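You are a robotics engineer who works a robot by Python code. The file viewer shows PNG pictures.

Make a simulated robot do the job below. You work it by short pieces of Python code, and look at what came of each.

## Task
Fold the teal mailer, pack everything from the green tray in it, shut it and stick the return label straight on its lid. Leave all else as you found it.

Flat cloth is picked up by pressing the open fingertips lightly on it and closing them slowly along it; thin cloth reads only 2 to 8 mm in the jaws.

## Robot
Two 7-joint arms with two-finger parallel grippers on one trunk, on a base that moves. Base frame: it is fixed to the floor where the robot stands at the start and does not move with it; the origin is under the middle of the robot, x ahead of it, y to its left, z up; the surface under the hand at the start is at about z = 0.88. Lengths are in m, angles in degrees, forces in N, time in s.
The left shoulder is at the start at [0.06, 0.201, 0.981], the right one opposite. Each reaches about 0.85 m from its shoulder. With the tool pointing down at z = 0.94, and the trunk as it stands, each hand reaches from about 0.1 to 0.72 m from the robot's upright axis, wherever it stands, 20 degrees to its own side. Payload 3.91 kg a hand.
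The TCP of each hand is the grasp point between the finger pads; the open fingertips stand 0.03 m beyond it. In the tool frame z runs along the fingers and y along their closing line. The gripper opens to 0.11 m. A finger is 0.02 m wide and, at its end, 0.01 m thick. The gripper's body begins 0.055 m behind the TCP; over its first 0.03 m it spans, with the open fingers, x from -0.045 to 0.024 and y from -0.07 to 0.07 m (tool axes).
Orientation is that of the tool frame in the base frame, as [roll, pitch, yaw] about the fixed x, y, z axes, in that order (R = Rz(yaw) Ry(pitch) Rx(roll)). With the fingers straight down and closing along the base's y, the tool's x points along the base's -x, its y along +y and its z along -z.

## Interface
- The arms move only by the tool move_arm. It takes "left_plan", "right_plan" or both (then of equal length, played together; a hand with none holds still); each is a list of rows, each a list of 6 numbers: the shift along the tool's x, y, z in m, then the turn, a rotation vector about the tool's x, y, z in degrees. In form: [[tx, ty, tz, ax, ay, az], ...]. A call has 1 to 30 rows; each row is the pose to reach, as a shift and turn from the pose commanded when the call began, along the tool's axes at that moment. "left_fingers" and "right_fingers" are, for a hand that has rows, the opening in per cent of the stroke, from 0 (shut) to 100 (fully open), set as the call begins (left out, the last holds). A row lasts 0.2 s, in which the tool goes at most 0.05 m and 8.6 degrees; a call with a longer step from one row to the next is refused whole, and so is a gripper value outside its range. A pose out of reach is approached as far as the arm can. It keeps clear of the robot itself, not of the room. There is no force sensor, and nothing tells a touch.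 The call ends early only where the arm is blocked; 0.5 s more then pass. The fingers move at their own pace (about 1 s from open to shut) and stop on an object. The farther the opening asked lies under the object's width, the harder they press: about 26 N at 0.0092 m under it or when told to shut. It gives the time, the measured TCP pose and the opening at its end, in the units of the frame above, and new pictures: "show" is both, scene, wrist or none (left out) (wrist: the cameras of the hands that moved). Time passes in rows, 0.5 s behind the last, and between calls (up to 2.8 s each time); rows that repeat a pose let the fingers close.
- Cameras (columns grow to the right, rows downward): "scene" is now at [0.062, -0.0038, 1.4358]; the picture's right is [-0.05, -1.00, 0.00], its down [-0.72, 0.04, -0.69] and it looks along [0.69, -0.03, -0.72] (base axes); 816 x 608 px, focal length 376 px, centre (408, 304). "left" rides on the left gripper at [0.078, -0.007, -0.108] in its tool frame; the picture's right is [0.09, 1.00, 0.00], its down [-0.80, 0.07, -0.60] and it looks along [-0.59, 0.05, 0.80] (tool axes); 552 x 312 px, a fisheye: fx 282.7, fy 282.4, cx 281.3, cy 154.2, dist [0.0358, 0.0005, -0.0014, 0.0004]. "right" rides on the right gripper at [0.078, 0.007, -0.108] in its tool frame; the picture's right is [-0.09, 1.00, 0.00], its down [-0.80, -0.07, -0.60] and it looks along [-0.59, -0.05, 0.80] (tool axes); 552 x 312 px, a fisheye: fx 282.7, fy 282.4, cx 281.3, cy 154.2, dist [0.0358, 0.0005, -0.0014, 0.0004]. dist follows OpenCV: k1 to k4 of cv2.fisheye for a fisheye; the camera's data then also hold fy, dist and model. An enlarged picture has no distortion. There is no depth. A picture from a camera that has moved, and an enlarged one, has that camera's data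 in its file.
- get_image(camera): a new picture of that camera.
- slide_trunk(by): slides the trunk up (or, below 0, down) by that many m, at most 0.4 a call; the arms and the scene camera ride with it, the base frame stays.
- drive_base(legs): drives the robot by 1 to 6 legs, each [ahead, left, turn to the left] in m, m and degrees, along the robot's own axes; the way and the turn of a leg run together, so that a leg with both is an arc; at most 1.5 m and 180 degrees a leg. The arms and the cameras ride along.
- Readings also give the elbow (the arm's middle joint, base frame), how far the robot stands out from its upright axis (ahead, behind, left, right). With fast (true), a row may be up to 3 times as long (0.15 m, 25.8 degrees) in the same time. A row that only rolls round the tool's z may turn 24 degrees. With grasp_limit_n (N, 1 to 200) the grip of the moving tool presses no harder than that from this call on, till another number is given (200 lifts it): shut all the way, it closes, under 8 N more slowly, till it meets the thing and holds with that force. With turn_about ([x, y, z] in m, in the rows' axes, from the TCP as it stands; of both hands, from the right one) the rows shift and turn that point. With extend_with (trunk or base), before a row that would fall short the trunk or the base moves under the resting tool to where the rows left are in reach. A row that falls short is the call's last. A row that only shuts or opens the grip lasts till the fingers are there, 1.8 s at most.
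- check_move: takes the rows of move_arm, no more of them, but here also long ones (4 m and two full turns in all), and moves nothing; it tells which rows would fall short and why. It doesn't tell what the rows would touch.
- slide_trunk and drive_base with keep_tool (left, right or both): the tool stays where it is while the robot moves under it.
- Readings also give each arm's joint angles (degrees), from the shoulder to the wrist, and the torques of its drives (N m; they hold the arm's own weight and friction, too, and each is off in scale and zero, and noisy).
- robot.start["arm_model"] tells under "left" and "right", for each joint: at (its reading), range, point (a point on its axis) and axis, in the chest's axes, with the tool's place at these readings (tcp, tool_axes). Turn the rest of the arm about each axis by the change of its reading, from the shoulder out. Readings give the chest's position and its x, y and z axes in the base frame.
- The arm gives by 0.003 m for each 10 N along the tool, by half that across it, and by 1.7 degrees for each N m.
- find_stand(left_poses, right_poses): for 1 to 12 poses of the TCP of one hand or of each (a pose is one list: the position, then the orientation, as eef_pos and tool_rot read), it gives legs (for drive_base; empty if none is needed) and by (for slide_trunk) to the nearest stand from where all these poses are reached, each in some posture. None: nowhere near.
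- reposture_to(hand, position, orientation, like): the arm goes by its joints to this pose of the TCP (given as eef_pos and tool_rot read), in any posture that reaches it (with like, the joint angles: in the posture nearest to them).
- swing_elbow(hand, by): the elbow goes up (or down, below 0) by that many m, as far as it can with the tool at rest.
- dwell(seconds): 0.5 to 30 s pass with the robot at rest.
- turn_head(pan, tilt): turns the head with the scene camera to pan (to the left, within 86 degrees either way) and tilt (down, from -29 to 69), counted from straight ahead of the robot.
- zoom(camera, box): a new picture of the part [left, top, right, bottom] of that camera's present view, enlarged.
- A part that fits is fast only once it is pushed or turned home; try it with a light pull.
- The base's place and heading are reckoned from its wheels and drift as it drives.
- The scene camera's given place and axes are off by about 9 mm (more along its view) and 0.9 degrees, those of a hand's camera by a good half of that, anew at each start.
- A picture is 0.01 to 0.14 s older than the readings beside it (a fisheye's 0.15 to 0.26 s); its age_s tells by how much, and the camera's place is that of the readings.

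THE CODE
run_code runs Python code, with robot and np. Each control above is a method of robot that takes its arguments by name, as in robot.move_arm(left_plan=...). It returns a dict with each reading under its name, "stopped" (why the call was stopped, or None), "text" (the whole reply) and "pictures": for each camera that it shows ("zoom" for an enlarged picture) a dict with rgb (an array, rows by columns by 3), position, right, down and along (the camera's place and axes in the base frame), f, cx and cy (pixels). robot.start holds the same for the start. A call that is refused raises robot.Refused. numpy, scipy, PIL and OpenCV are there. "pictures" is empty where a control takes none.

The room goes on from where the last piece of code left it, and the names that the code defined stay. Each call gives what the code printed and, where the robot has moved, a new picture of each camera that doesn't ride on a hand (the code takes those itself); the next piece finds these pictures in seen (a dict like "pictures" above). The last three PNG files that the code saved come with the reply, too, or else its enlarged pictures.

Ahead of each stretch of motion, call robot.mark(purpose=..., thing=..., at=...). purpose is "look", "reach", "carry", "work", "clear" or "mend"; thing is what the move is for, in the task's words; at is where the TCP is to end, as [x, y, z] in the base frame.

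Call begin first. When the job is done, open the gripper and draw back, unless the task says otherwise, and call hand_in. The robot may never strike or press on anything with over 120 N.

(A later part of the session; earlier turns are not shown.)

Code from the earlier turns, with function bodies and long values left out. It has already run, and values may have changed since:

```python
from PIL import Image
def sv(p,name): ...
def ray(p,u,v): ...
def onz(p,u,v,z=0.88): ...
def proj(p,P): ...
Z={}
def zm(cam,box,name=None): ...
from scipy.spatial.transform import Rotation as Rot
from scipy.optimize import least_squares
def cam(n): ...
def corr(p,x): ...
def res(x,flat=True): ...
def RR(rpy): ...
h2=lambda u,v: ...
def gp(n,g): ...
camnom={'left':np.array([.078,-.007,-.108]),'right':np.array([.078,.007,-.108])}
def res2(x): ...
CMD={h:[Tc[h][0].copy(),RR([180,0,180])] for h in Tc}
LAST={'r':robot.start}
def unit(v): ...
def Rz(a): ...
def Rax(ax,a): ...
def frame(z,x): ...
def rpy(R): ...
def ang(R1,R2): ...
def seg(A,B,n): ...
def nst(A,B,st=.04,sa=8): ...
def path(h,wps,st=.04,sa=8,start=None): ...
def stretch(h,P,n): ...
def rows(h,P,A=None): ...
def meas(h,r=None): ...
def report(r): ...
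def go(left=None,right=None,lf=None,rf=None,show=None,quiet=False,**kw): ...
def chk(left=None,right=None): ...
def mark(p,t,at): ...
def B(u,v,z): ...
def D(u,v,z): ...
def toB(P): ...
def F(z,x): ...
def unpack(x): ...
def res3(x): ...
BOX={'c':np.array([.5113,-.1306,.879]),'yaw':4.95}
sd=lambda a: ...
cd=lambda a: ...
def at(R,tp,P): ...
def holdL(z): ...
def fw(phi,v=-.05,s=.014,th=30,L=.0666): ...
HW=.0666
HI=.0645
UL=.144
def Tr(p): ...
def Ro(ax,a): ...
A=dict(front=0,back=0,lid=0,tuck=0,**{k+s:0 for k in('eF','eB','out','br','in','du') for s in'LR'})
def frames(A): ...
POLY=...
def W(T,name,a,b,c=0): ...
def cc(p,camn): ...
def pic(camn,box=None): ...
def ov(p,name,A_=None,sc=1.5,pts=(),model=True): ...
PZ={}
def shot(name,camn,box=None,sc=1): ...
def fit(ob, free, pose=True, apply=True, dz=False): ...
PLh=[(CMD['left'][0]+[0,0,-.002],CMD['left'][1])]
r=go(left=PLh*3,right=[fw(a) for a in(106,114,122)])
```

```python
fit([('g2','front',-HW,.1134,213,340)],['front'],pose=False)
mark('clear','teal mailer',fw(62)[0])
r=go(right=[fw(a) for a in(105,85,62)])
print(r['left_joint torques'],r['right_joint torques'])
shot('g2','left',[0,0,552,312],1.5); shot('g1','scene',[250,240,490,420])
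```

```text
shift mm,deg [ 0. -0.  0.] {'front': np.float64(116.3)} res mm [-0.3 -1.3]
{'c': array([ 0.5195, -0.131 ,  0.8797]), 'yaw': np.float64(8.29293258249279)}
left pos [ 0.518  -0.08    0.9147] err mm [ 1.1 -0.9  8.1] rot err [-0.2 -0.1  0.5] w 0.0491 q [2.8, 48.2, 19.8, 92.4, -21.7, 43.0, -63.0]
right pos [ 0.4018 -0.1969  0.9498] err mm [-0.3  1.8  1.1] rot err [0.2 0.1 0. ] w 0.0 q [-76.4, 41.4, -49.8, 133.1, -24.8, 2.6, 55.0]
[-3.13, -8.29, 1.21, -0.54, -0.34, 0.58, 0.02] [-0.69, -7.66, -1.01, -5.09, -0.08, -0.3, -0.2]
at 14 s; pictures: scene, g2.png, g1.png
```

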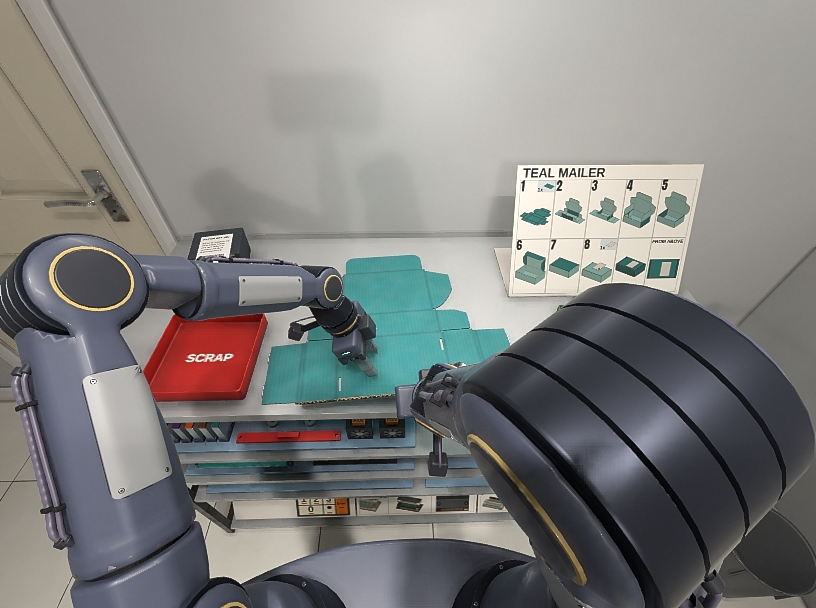

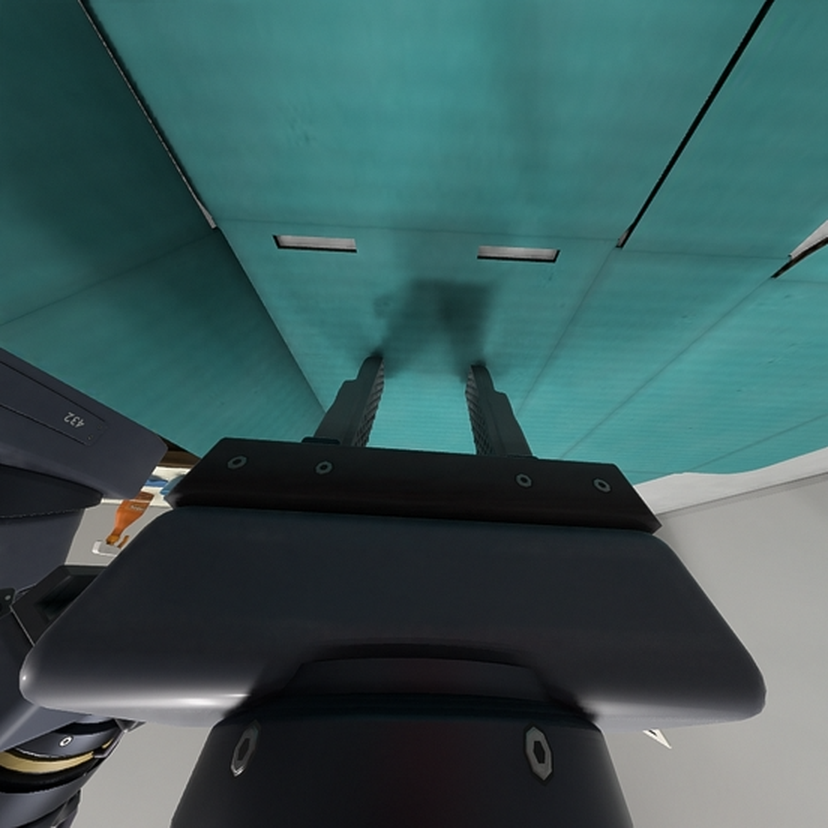

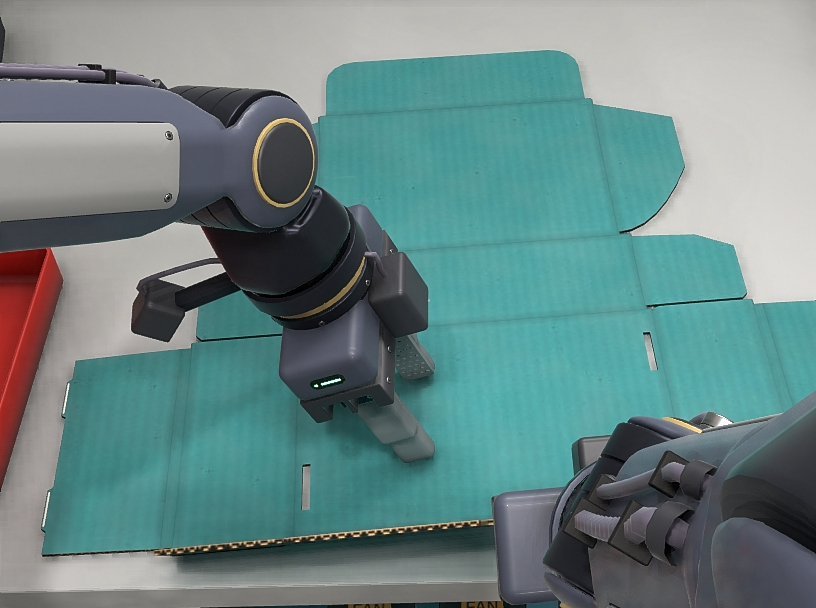

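```python
shot('g3','right',[130,40,430,230],1.5); shot('g4','scene',[280,370,416,440])
fit([('g1','eFL',-.049,.0693,155,549)],['front'],pose=False)
ov(pic('right',[0,0,552,312]),'o1')
```

```text
shift mm,deg [-0.  0. -0.] {'front': np.float64(62.4)} res mm [ 0. -0.]
{'c': array([ 0.5195, -0.131 ,  0.8797]), 'yaw': np.float64(8.292929294478778)}
at 14 s; pictures: g3.png, g4.png, o1.png
```

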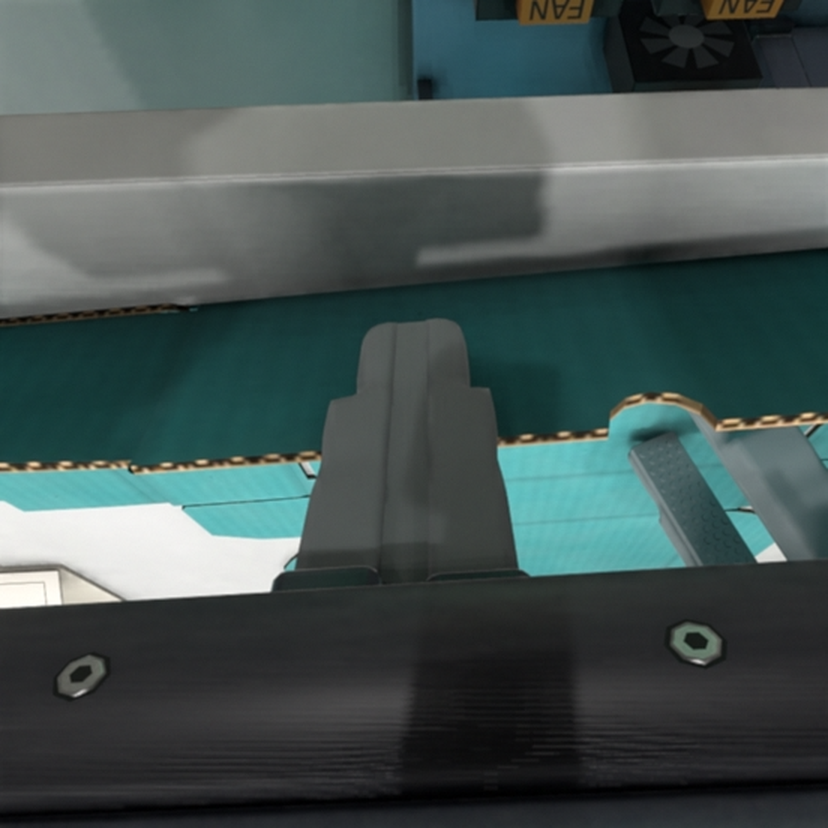

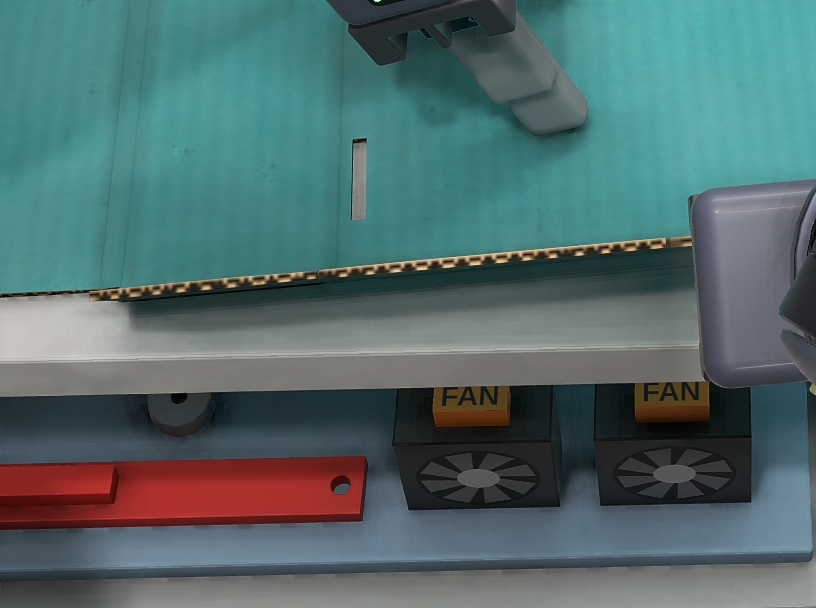

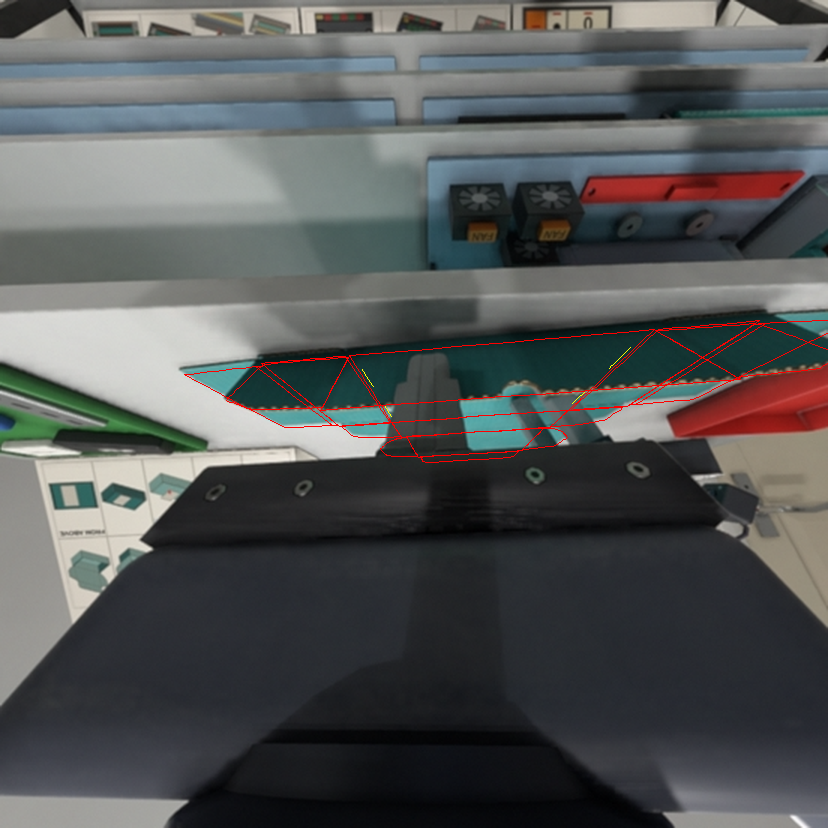

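```python
AM=robot.start['arm_model']
def fk(h,q,r=None):
    r=r or LAST['r']; m=AM[h]; T=np.eye(4); pts=[]
    for p,a,d in zip(m['point'],m['axis'],np.array(q)-m['at']):
        pts.append((T@np.r_[p,1])[:3]); T=T@Tr(p)@Ro(a,d)@Tr(-np.array(p))
    Rc=np.array(r['chest axes']).T; pc=np.array(r['chest position'])
    return pc+Rc@(T@np.r_[m['tcp'],1])[:3], Rc@T[:3,:3]@np.array(m['tool_axes']).T, np.array(pts)@Rc.T+pc
print(fk('right',LAST['r']['right_joint angles'])[::2],meas('right')[0])
def holdF(z,u=-.02,v=.03,t=35): return at(F((sd(t),0,-cd(t)),(-1,0,0)),(.01,0,.03),B(u,v,z))
def RT(tau,yaw=0): return Rz(BOX['yaw']+yaw)@frame((sd(tau),0,-cd(tau)),(-1,0,0))
def tipR(u,v,z,tau,yaw=0): return at(RT(tau,yaw),(.01,0,.03),B(u,v,z))
B0={'c':BOX['c'].copy(),'yaw':BOX['yaw']}
hl=holdF(.05); hl0=holdF(-.004)
BOX.update(c=np.array([.492,-.165,.8797]),yaw=5.0)
hl1=holdF(-.004); hov=tipR(.29,-.124,.04,17,-15); st=tipR(.285,-.124,0,17,-15)
seq=[hov,st,tipR(.26,-.124,.06,10,-10),tipR(.2,-.124,.14,0,0),tipR(.11,-.124,.18,-10),tipR(.04,-.12,.175,-15),tipR(.055,-.07,.10,-15),tipR(.047,-.07,.07,-15),tipR(.025,-.07,.038,-15)]
BOX.update(B0)
up=(CMD['right'][0]+[-.01,-.06,.08],CMD['right'][1])
chk([(CMD['left'][0]+[0,0,.06],CMD['left'][1]),hl,hl0,hl1]+[hl1]*len(seq),[up,(hov[0]+[-.15,-.03,.08],hov[1]),hov,hov]+seq)
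```

```text
(array([ 0.3995, -0.1976,  0.9514]), array([[ 0.092 , -0.3154,  0.9306],
       [ 0.0968, -0.3703,  1.0818],
       [ 0.1093, -0.3339,  1.1756],
       [ 0.1385, -0.249 ,  1.3946],
       [ 0.1895, -0.2374,  1.3096],
       [ 0.298 , -0.213 ,  1.1289],
       [ 0.3327, -0.2078,  1.0683]])) [ 0.4018 -0.1969  0.9498]
every row is in reach
at 14 s; pictures: scene
```

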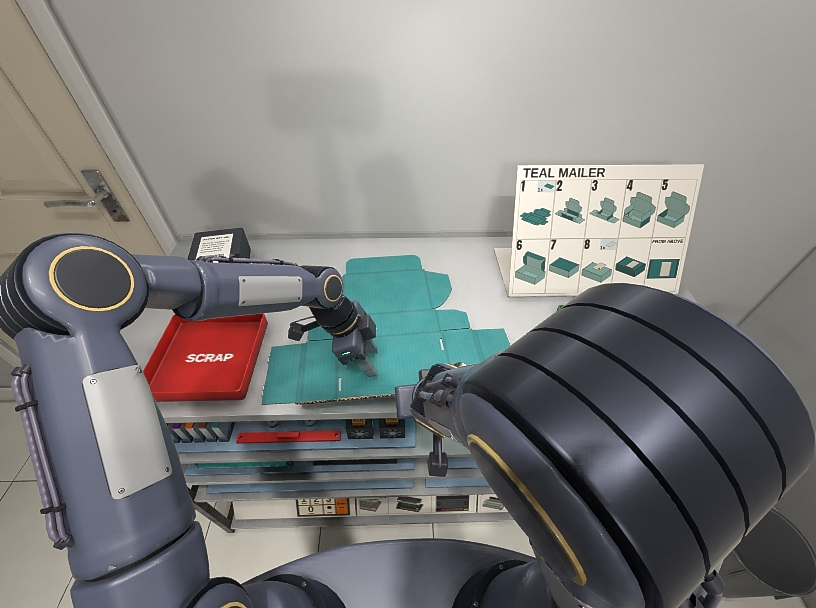

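```python
from matplotlib.path import Path as MP
```

```text
Traceback (most recent call last):
  File "code25", line 1, in <module>
    from matplotlib.path import Path as MP
ModuleNotFoundError: No module named 'matplotlib'
at 14 s; pictures: none, as the robot has not moved
```

```python
def bx(x,y,z,n=.008):
    g=np.stack(np.meshgrid(*[np.linspace(a,b,max(2,int(np.ceil(abs(b-a)/n))+1)) for a,b in(x,y,z)],indexing='ij'),-1)
    m=np.zeros(g.shape[:3],bool); m[[0,-1]]=1; m[:,[0,-1]]=1; m[:,:,[0,-1]]=1
    return g[m]
def cyl(r,z0,z1): return np.array([(r*cd(a),r*sd(a),z) for a in range(0,360,20) for z in np.arange(z0,z1+1e-6,.012)])
def grip(h,w):
    cy=-.007 if h=='left' else .007; G={}
    for s,n in((1,'f+'),(-1,'f-')):
        G[n]=np.vstack([bx((-.01,.01),(s*w/2,s*(w/2+.01)),(.01,.03),.005),bx((-.01,.01),(s*w/2,s*(w/2+.015)),(-.04,.01),.005),bx((-.012,.012),(s*(w/2+.002),s*(w/2+.018)),(-.07,-.04))])
    G['body']=np.vstack([bx((-.024,.024),(-.06,.06),(-.075,-.055)),bx((-.03,.03),(-.065,.065),(-.115,-.075)),bx((-.047,-.024),(-.02,.02),(-.1,-.055))])
    G['wrist']=np.vstack([cyl(.04,-.17,-.115),cyl(.05,-.25,-.17)])
    G['cam']=np.vstack([bx((.068,.108),(cy-.02,cy+.02),(-.142,-.1)),bx((.04,.07),(-.008,.008),(-.145,-.125))])
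    return G
def pdist(Pl,poly):
    poly=np.array(poly); q=Pl[:,:2]; dmin=np.full(len(q),9.); cr=[]
    for a,b in zip(poly,np.roll(poly,-1,0)):
        e=b-a; t=np.clip((q-a)@e/(e@e),0,1); dmin=np.minimum(dmin,np.linalg.norm(q-a-t[:,None]*e,axis=1)); cr.append(e[0]*(q-a)[:,1]-e[1]*(q-a)[:,0])
    cr=np.array(cr); ins=(cr>=0).all(0)|(cr<=0).all(0); dmin[ins]=0
    return np.hypot(dmin,np.maximum(np.abs(Pl[:,2]+.0015)-.0015,0))
from scipy.spatial import cKDTree
def clear(h,pose,w,A_=None,lim=.012,other=None,skip=()):
    T=frames(A_ or A); out={}
    for part,Pt in grip(h,w).items():
        if part in skip: continue
        Pw=pose[0]+Pt@pose[1].T; Pb=toB(Pw)
        for n,pl in POLY.items():
            Ti=np.linalg.inv(T[n]); d=pdist(Pb@Ti[:3,:3].T+Ti[:3,3],pl).min()
            if d<lim: out[part+':'+n]=int(round(d*1000))
        on=Pw[:,0]>.405-(Pw[:,1]+.139)*.065
        if on.any() and Pb[on,2].min()<lim: out[part+':table']=int(round(Pb[on,2].min()*1000))
    if other:
        Q=np.vstack(list(grip(other[0],other[2]).values()))@other[1][1].T+other[1][0]
        d=cKDTree(Q).query(np.vstack(list(grip(h,w).values()))@pose[1].T+pose[0])[0].min()
        if d<.03: out['hands']=int(round(d*1000))
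    return out
def clrpath(h,P,w,A_=None,other=None,**k):
    for i,p in enumerate(P):
        o=other and (other[0],other[1][i] if isinstance(other[1],list) and len(other[1])==len(P) else other[1],other[2])
        c=clear(h,p,w,A_,other=o,**k)
        if c: print(h,i,c)
A['eFL']=0
PR=path('right',[(CMD['right'][0]+D(-.02,-.025,.06),CMD['right'][1]),(CMD['right'][0]+D(.04,-.10,.11),RT(25,-5)),(hov[0]+[-.08,0,.03],hov[1]),hov])
mid=seg(CMD['left'],hl,4)[1]
PL=path('left',[(mid[0]+[0,0,.03],mid[1]),hl])
PL=[(CMD['left'][0]+[0,0,.025],CMD['left'][1])]+PL[1:]+path('left',[holdF(.02)],start=hl)
n=max(len(PL),len(PR)); PL=stretch('left',PL,n); PR=stretch('right',PR,n); print(n)
clrpath('left',PL,.11,other=('right',PR,0)); clrpath('right',PR,0); print(clear('left',holdF(.003),.11)); chk(PL,PR)
```

```text
15
left 1 {'f-:base': 11}
{'f+:base': 0, 'f+:table': 3, 'f-:base': 0, 'f-:table': 3}
every row is in reach
at 14 s; pictures: scene
```

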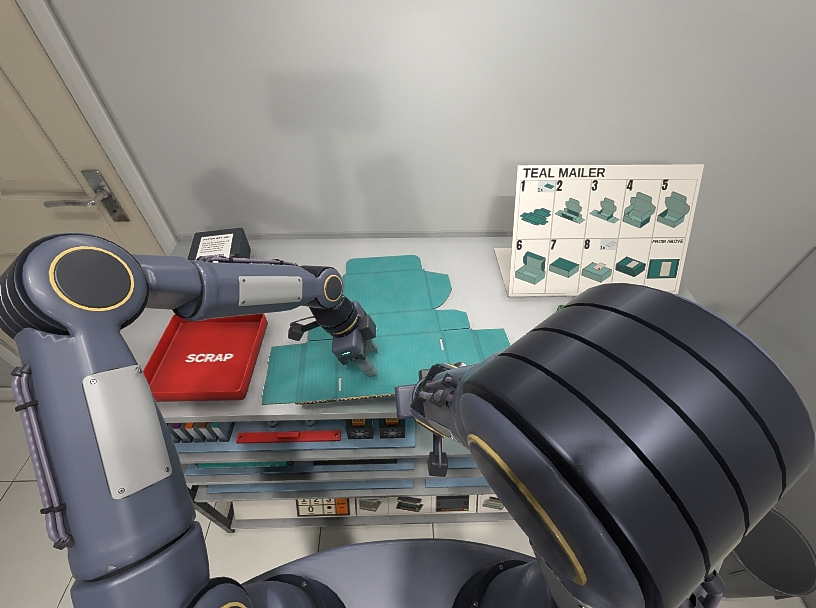

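```python
PL[1]=(PL[1][0]+[0,0,.01],PL[1][1])
mark('reach','teal mailer',hov[0])
r=go(PL+path('left',[holdF(-.003)],st=.012,start=PL[-1]),PR+[PR[-1]]*2,lf=100)
print(r['left_joint torques'],r['right_joint torques'])
ov(pic('scene',[250,240,540,440]),'o2',sc=1.3); ov(pic('left',[0,0,552,312]),'o1')
```

```text
Traceback (most recent call last):
  File "code27", line 3, in <module>
    r=go(PL+path('left',[holdF(-.003)],st=.012,start=PL[-1]),PR+[PR[-1]]*2,lf=100)
  File "code9", line 50, in go
    r=robot.move_arm(**args,**kw); LAST['r']=r
Refused: row 2 steps farther than a row can; nothing moved
at 14 s; pictures: scene
```

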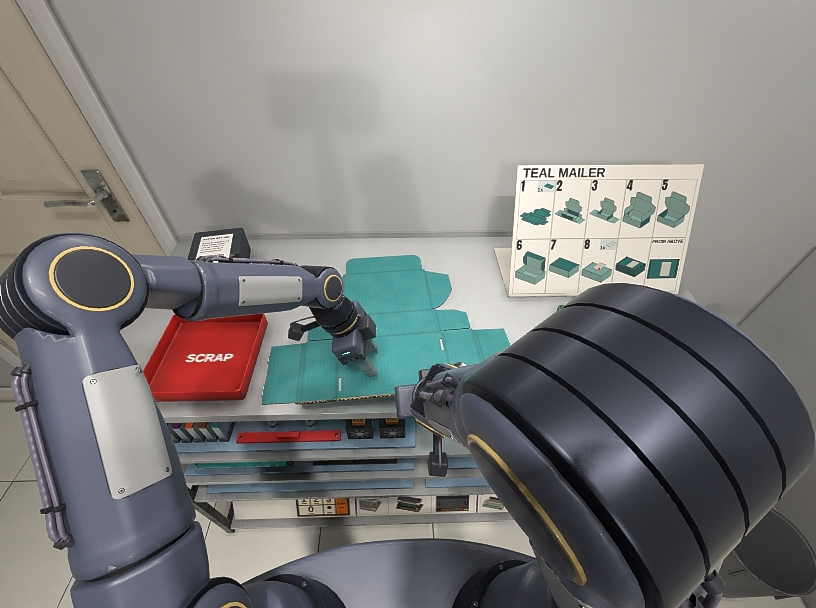

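```python
_go=go
def go(left=None,right=None,**kw):
    PL={h:P for h,P in(('left',left),('right',right)) if P}
    n=max(len(P) for P in PL.values()); PL={h:stretch(h,P,n) for h,P in PL.items()}
    out={h:[] for h in PL}; prev={h:tuple(CMD[h]) for h in PL}
    for i in range(n):
        k=max(nst(prev[h],PL[h][i],.049,8.5) for h in PL)
        for h in PL: out[h]+=seg(prev[h],PL[h][i],k); prev[h]=PL[h][i]
    return _go(out.get('left'),out.get('right'),**kw)
mark('reach','teal mailer',hov[0])
r=go(PL+path('left',[holdF(-.003)],st=.012,start=PL[-1]),PR+[PR[-1]]*2,lf=100)
print(r['left_joint torques'],r['right_joint torques'])
ov(pic('scene',[250,240,540,440]),'o2',sc=1.3); ov(pic('left',[0,0,552,312]),'o1')
```

```text
left pos [ 0.4836 -0.108   0.9134] err mm [-2.9 -2.5  6.4] rot err [ 0.1 -0.4 -0. ] w 0.1101 q [-67.5, 59.0, -46.7, 116.9, 2.9, -0.6, 37.9]
right pos [ 0.7941 -0.2653  0.95  ] err mm [ 1.6 -1.9 -1.3] rot err [0.  0.1 0.4] w 0.0 q [-8.3, 84.1, -29.5, 5.4, 3.5, 77.2, 20.2]
[-2.02, -6.86, 1.2, -0.13, 0.11, 0.65, 0.25] [-6.38, -22.01, -0.18, -8.11, -0.17, -0.3, -0.18]
at 18 s; pictures: scene, o2.png, o1.png
```

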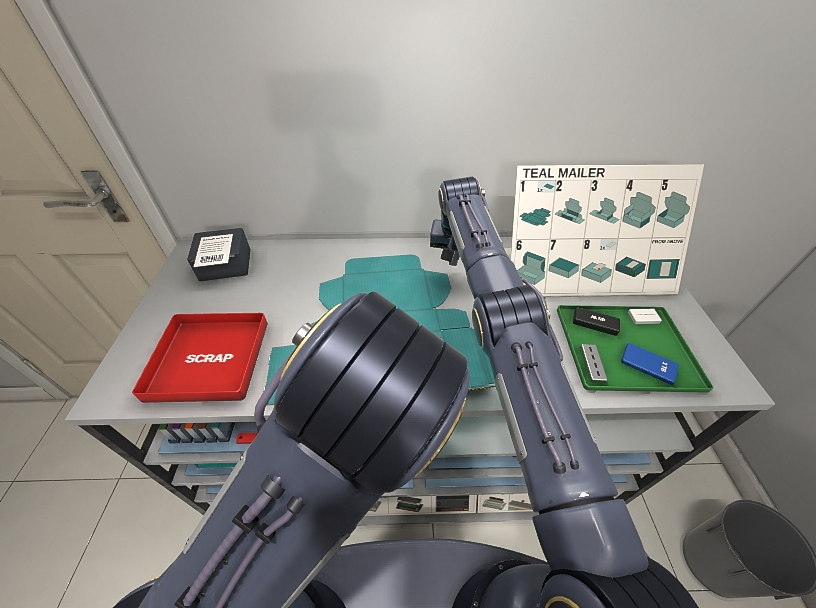

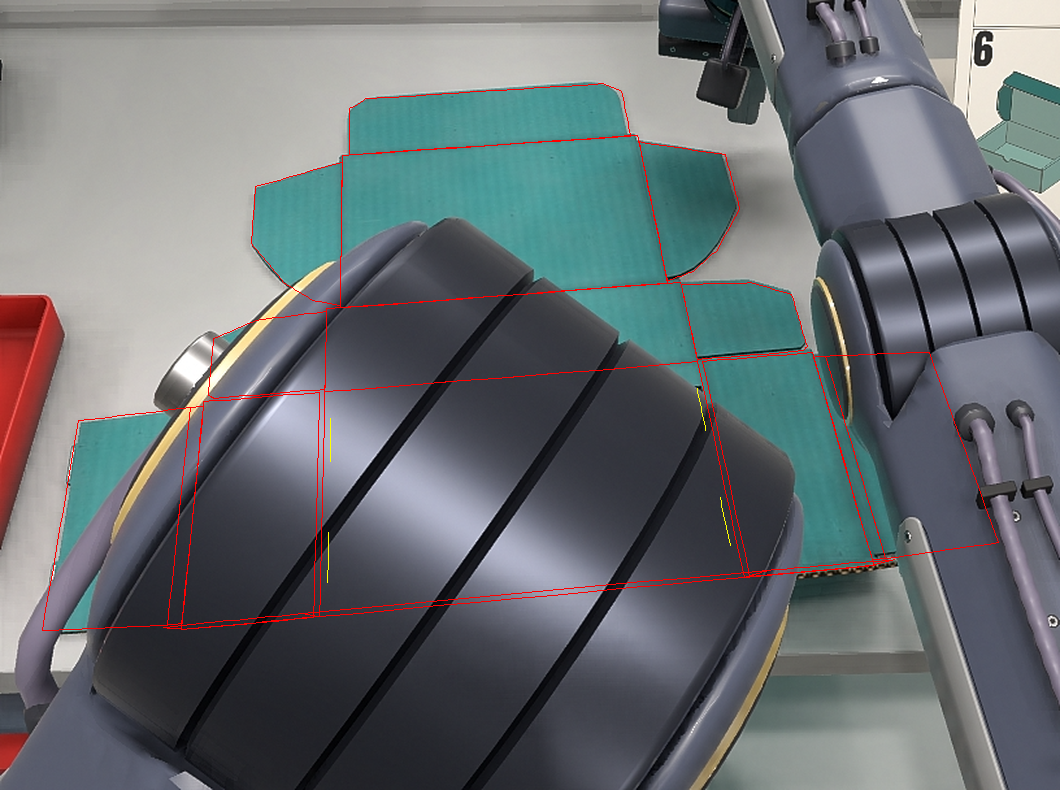

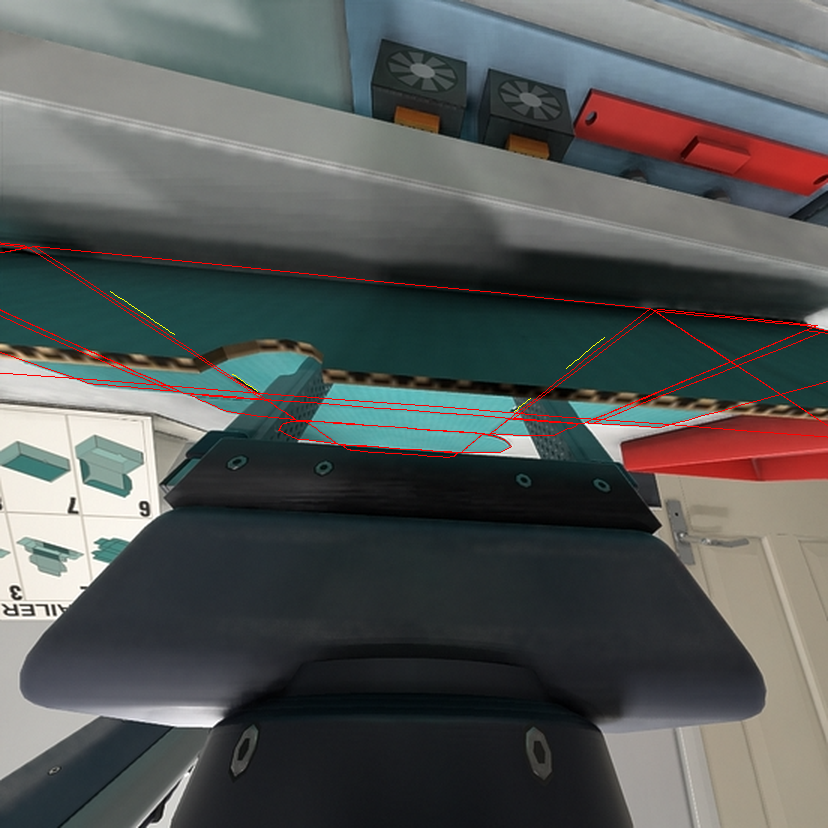

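```python
def fit(ob,free,pose=True,apply=True):
    # ob: (picture, panel, a, b, u, v[, c]); a or b None = a point somewhere on that line
    c0=BOX['c'].copy(); y0=BOX['yaw']
    def rs(x):
        A_=dict(A); A_.update(zip(free,x[3:])); T=frames(A_); r=[]
        c=c0+np.r_[x[:2],0]/1000; R=Rz(y0+x[2])
        for o in ob:
            im,pn,a,b,u,v=o[:6]; p=PZ[im]; sc=p['sc']; q=cc(p,p['cam']); uv=((u+.5)/sc-.5,(v+.5)/sc-.5)
            P=c+R@(T[pn]@np.array([a or 0,b or 0,o[6] if len(o)>6 else 0,1]))[:3]
            if a is None or b is None:
                e=R@T[pn][:3,0 if a is None else 1]; o_,d=ray(q,*uv); r.append((P-o_)@unit(np.cross(d,e))*1000)
            else: r+=list((proj(q,P)[0]-uv)*np.linalg.norm(P-q['position'])/q['f']*1000)
        r+=list(x[:3]*(.01 if pose else 100))
        return np.array(r)
    s=least_squares(rs,np.r_[0,0,0,[A[k] for k in free]].astype(float))
    print('shift mm,deg',np.round(s.x[:3],1),{k:round(float(a),1) for k,a in zip(free,s.x[3:])},'res mm',np.round(s.fun[:-3],1))
    if apply:
        BOX['c']=c0+np.r_[s.x[:2],0]/1000; BOX['yaw']=float(y0+s.x[2]); A.update(zip(free,map(float,s.x[3:]))); print(BOX)
shot('g2','left',[0,0,552,312],1.5)
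fit([('g2','front',-HW,None,100,366),('g2','front',-HW,None,420,385),('g2','front',-HW,None,700,410)],['front'],pose=False)
def ik(h,pose,q0,elb=None,we=.02):
    lo,hi=np.array(AM[h]['range']).T
    def f(q):
        p,R,pts=fk(h,q); r=[*(p-pose[0])*100,*Rot.from_matrix(R@pose[1].T).as_rotvec()*20]
        r+=list((pts[3]-elb)*we*100) if elb is not None else list((q-q0)*1e-4)
        return r
    s=least_squares(f,np.clip(q0,lo+.1,hi-.1),bounds=(lo,hi)); p,R,pts=fk(h,s.x)
    return s.x,np.linalg.norm(p-pose[0]),pts
q=np.array(LAST['r']['left_joint angles']); print(LAST['r']['left_elbow'],fk('left',q)[2])
for e in([.3,-.1,1.4],[.3,.05,1.35],[.33,.12,1.28],[.35,.18,1.2],[.35,.2,1.1]):
    q,er,pts=ik('left',CMD['left'],q,np.array(e)); print(np.round(q),round(er,4),pts[3])
```

```text
shift mm,deg [-0. -0.  0.] {'front': 58.9} res mm [-0.7  0.5  0.1]
{'c': array([ 0.5195, -0.131 ,  0.8797]), 'yaw': 8.292959132090672}
[0.1879, -0.1513, 1.3332] [[ 0.0678 -0.0251  0.9309]
 [ 0.0629  0.0296  1.0822]
 [ 0.1011 -0.0247  1.1587]
 [ 0.1903 -0.1517  1.3374]
 [ 0.2469 -0.1429  1.2556]
 [ 0.367  -0.1242  1.0817]
 [ 0.4072 -0.1185  1.0247]]
[-50.  50. -25. 116.  81. -18. -50.] 0.0 [ 0.2397 -0.0683  1.3531]
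[-22.  47.   9. 116.  77. -40. -59.] 0.0 [0.2938 0.0422 1.3287]
[ -2.  54.  34. 116.  71. -58. -66.] 0.0 [0.3282 0.1141 1.2739]
[ 12.  65.  53. 116.  65. -74. -73.] 0.0 [0.3516 0.1653 1.194 ]
[ 21.  80.  68. 116.  56. -90. -82.] 0.0 [0.3609 0.1884 1.0993]
at 18 s; pictures: g2.png
```

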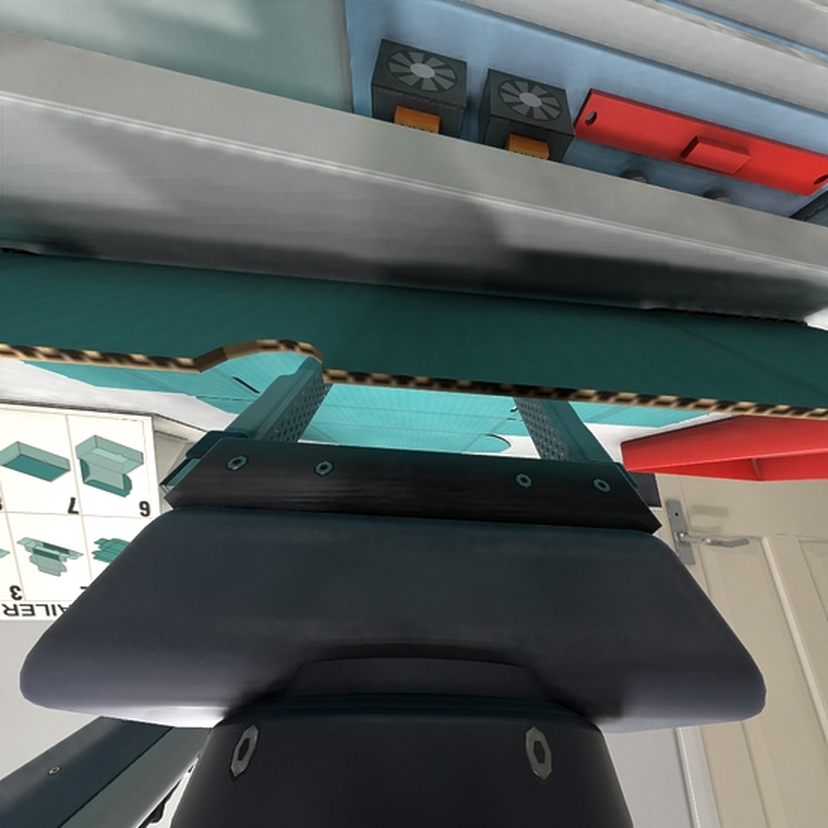

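```python
BOX.update(c=np.array([.489,-.165,.8797]),yaw=5.0)
hl1=holdF(-.003); hov=tipR(.288,-.124,.02,19,-15)
mark('carry','teal mailer',hl1[0])
r=go(path('left',[hl1],st=.01),path('right',[hov],st=.01))
print(r['left_joint torques'],r['right_joint torques'])
ov(pic('scene',[250,240,540,440]),'o2',sc=1.3); ov(pic('right',[0,0,552,312]),'o1'); ov(pic('left',[0,0,552,312]),'o3')
```

```text
left pos [ 0.4585 -0.1389  0.9127] err mm [ 1.  -1.3  5.7] rot err [ 0.1 -0.8  0.5] w 0.11 q [-74.6, 60.4, -46.6, 119.4, 5.1, -1.1, 39.7]
right pos [ 0.7869 -0.2634  0.9315] err mm [ 0.5 -0.   0.2] rot err [0. 0. 0.] w 0.0 q [-12.9, 77.7, -30.2, 25.2, 2.8, 63.2, 20.9]
[-2.06, -7.79, 3.21, -0.79, -0.22, 0.77, 0.0] [-6.21, -21.68, -0.38, -8.05, -0.17, -0.25, -0.14]
at 20 s; pictures: scene, o2.png, o1.png, o3.png
```

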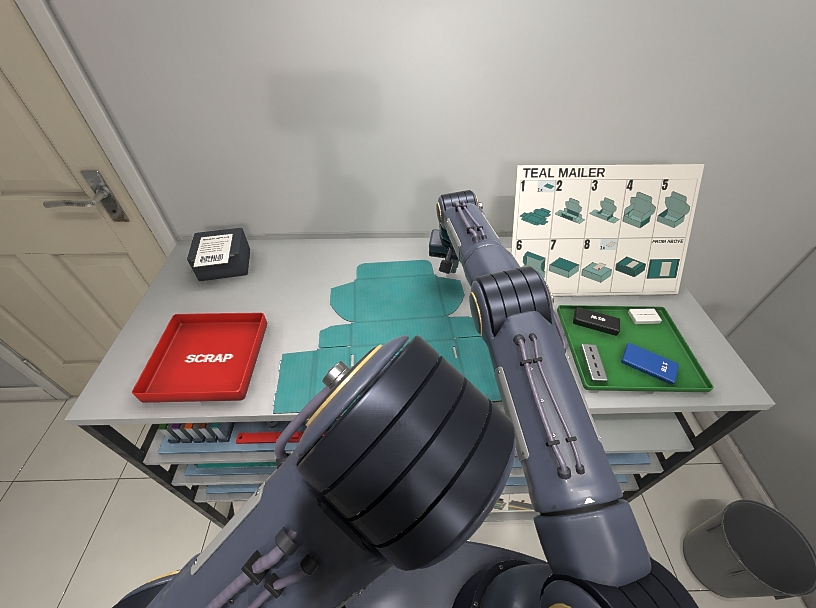

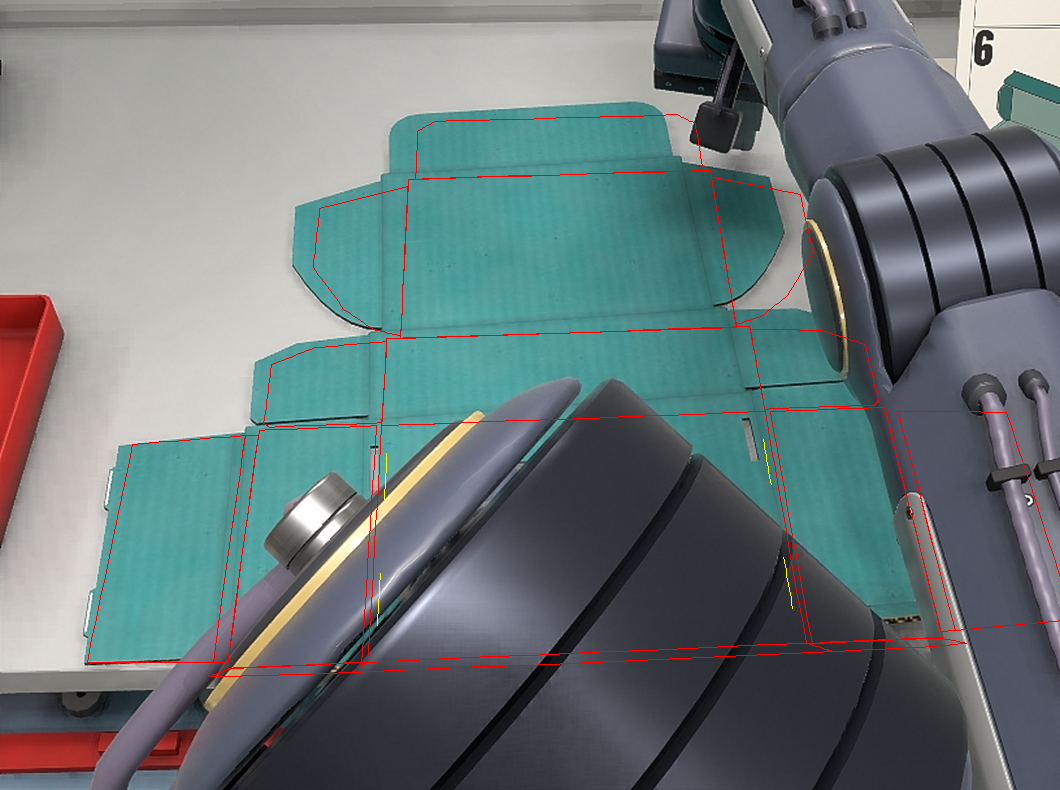

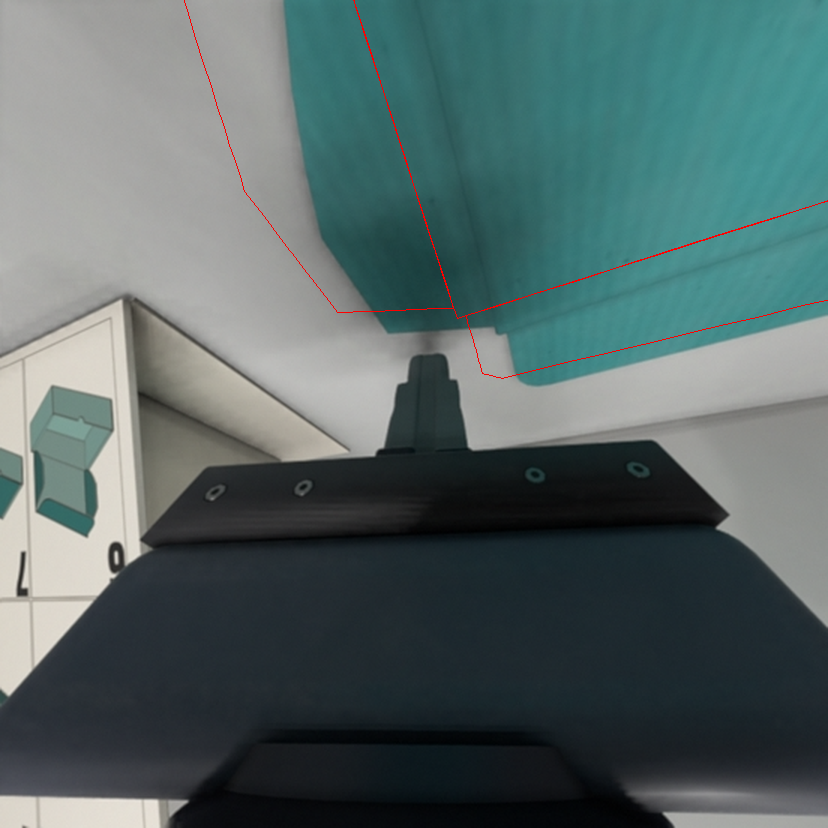

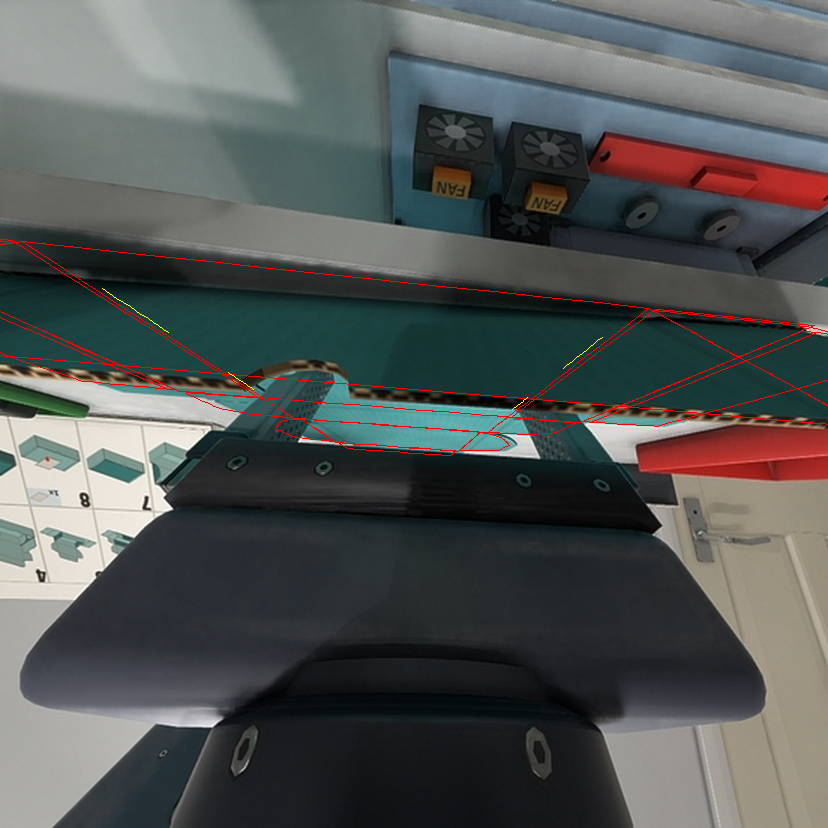

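```python
shot('g1','scene',[250,240,540,440],1.3); shot('g3','right',[200,60,380,200],1.5)
fit([('g1','inL',-.0682,HI,85,663),('g1','inL',.0682,HI,119,445),('g1','duR',.1175,-.059,769,177),('g1','duR',.063,-.059,784,232),('g1','lid',UL,-.105,681,156),('g1','duL',.1175,.059,296,206),('g1','duL',.063,.059,293,264),('g1','eBL',.049,.0693,256,361),('g1','base',.0392,-.1095,750,440)],[])
```

```text
shift mm,deg [11.1  6.1  2.7] {} res mm [-0.7 -0.1 -0.2  0.3  1.3 -0.7  1.7 -0.3  0.2 -0.4 -0.7 -0.2 -1.1  0.  -1.   0.5  0.7 -0.8]
{'c': array([ 0.5001, -0.1589,  0.8797]), 'yaw': 7.680902763096048}
at 20 s; pictures: g1.png, g3.png
```

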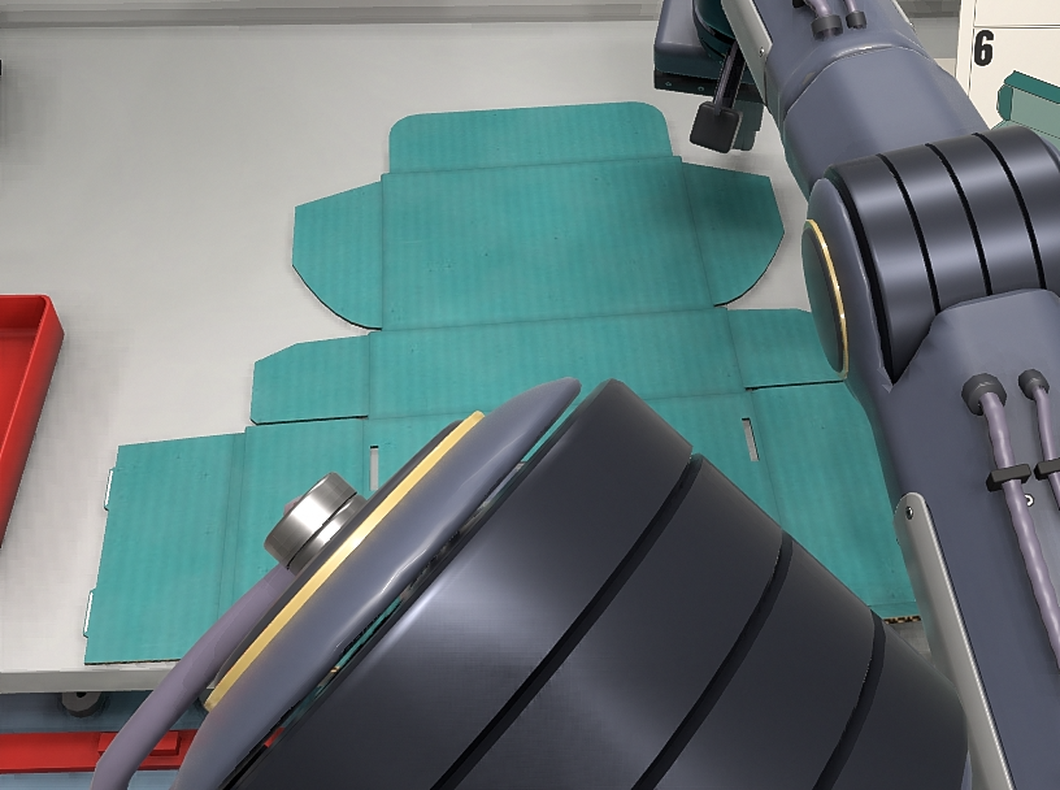

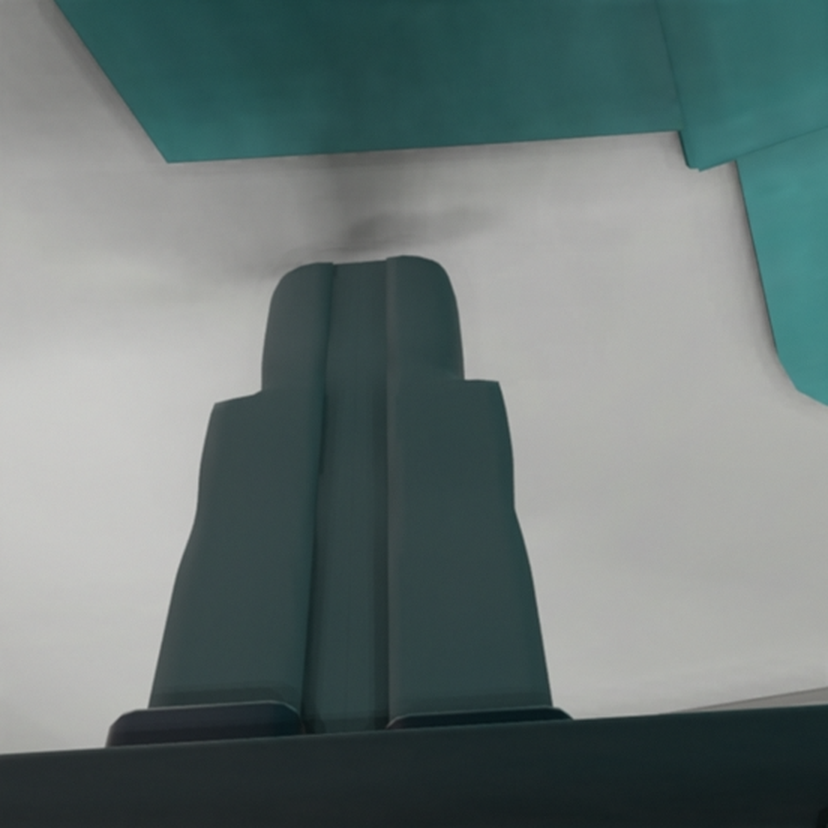

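```python
def px(name,u,v):
    p=PZ[name]; sc=p['sc']; return cc(p,p['cam']),(u+.5)/sc-.5,(v+.5)/sc-.5
for uv in[(168,162),(678,131),(695,168),(737,161)]: print(toB(onz(*px('g3',*uv),.8827)))
q=cc(PZ['g3'],'right'); tp=PZ['g3']['position']-meas('right')[1]@camnom['right']
print(tp-CMD['right'][0],meas('right')[0]-CMD['right'][0])
for y in(-.003,0,.003): print((proj(q,tp+meas('right')[1]@np.array([.0095,y,.03]))+.5)*1.5-.5)
print(toB(CMD['right'][0]+CMD['right'][1]@np.array([.01,0,.03])))
```

```text
[ 0.262 -0.163  0.003]
[ 0.2826 -0.105   0.003 ]
[ 0.2889 -0.1041  0.003 ]
[ 0.29   -0.0991  0.003 ]
[0.     0.0006 0.0007] [ 0.0005 -0.      0.0002]
[[335.0759 262.1349]]
[[361.357  259.9919]]
[[387.7087 257.8431]]
[ 0.2701 -0.1419  0.02  ]
at 20 s; pictures: none, as the robot has not moved
```

```python
for nm,h,uvs in(('e1','right',[(20,62),(100,47),(150,10)]),('e3','left',[(430,2),(460,8),(490,4)])):
    for uv in uvs: print(nm,[np.round(onz(cc(Z[nm],h),*uv,z)[:2],3) for z in(0.05,.2,.35)])
# bench: lowest shelf front / legs
for uv in[(232,529),(597,518)]: print('leg foot',onz(pic('scene'),*uv,0.0))
```

```text
e1 [array([ 0.26 , -0.221]), array([ 0.277, -0.221]), array([ 0.295, -0.221])]
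e1 [array([ 0.234, -0.03 ]), array([ 0.255, -0.055]), array([ 0.276, -0.08 ])]
e1 [array([0.174, 0.076]), array([0.203, 0.037]), array([ 0.231, -0.002])]
e3 [array([ 0.241, -0.117]), array([ 0.261, -0.086]), array([ 0.281, -0.055])]
e3 [array([ 0.239, -0.051]), array([ 0.259, -0.028]), array([ 0.279, -0.006])]
e3 [array([0.221, 0.014]), array([0.243, 0.029]), array([0.265, 0.043])]
leg foot [0.3847 0.4585 0.    ]
leg foot [ 0.4716 -0.8633  0.    ]
at 20 s; pictures: none, as the robot has not moved
```

```python
mark('reach','teal mailer',CMD['right'][0])
r=robot.drive_base(legs=[[0.05,0,0]],keep_tool='both'); print(r['text']); LAST['r']=r; report(r)
shot('g1','scene',[250,240,540,440],1.3); shot('g3','right',[200,60,380,200],1.5)
```

```text
time_s: 21.4
left_eef_pos: [0.4559, -0.1406, 0.9126]
left_tool_rot: [-179.8, 35.6, -174.7]
left_grip_width: 0.11
left_joint angles: [-83.2, 60.0, -47.3, 126.9, 8.5, -2.7, 42.2]
left_joint torques: [-0.91, -7.96, 1.91, -0.13, -0.19, 0.6, 0.04]
left_elbow: [0.1636, -0.1763, 1.3387]
right_eef_pos: [0.7848, -0.2638, 0.9313]
right_tool_rot: [179.9, 19.0, 170.0]
right_grip_width: 0.0
right_joint angles: [-20.6, 66.6, -32.6, 52.1, 3.4, 49.6, 20.4]
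right_joint torques: [-5.91, -19.75, -0.8, -7.4, -0.18, -0.39, -0.23]
right_elbow: [0.428, -0.2835, 1.2442]
trunk travel left (down, up): [-0.525, 0.065]
robot x, y, heading: [0.0685, -0.1751, 5.0]
stands out: [0.732, 0.287, 0.287, 0.292]
chest position: [0.0699, -0.1723, 1.0806]
chest axes: [[0.9961, 0.0887, -0.0016], [-0.0887, 0.9961, 0.0003], [0.0016, -0.0002, 1.0]]
head pan, tilt: [-2.8, 45.9]
left pos [ 0.4559 -0.1406  0.9126] err mm [-1.6 -3.   5.6] rot err [-0.1 -0.6  0.2] w 0.11 q [-83.2, 60.0, -47.3, 126.9, 8.5, -2.7, 42.2]
right pos [ 0.7848 -0.2638  0.9313] err mm [-1.6 -0.4 -0. ] rot err [ 0.1 -0.   0. ] w 0.0 q [-20.6, 66.6, -32.6, 52.1, 3.4, 49.6, 20.4]
at 21 s; pictures: scene, g1.png, g3.png
```

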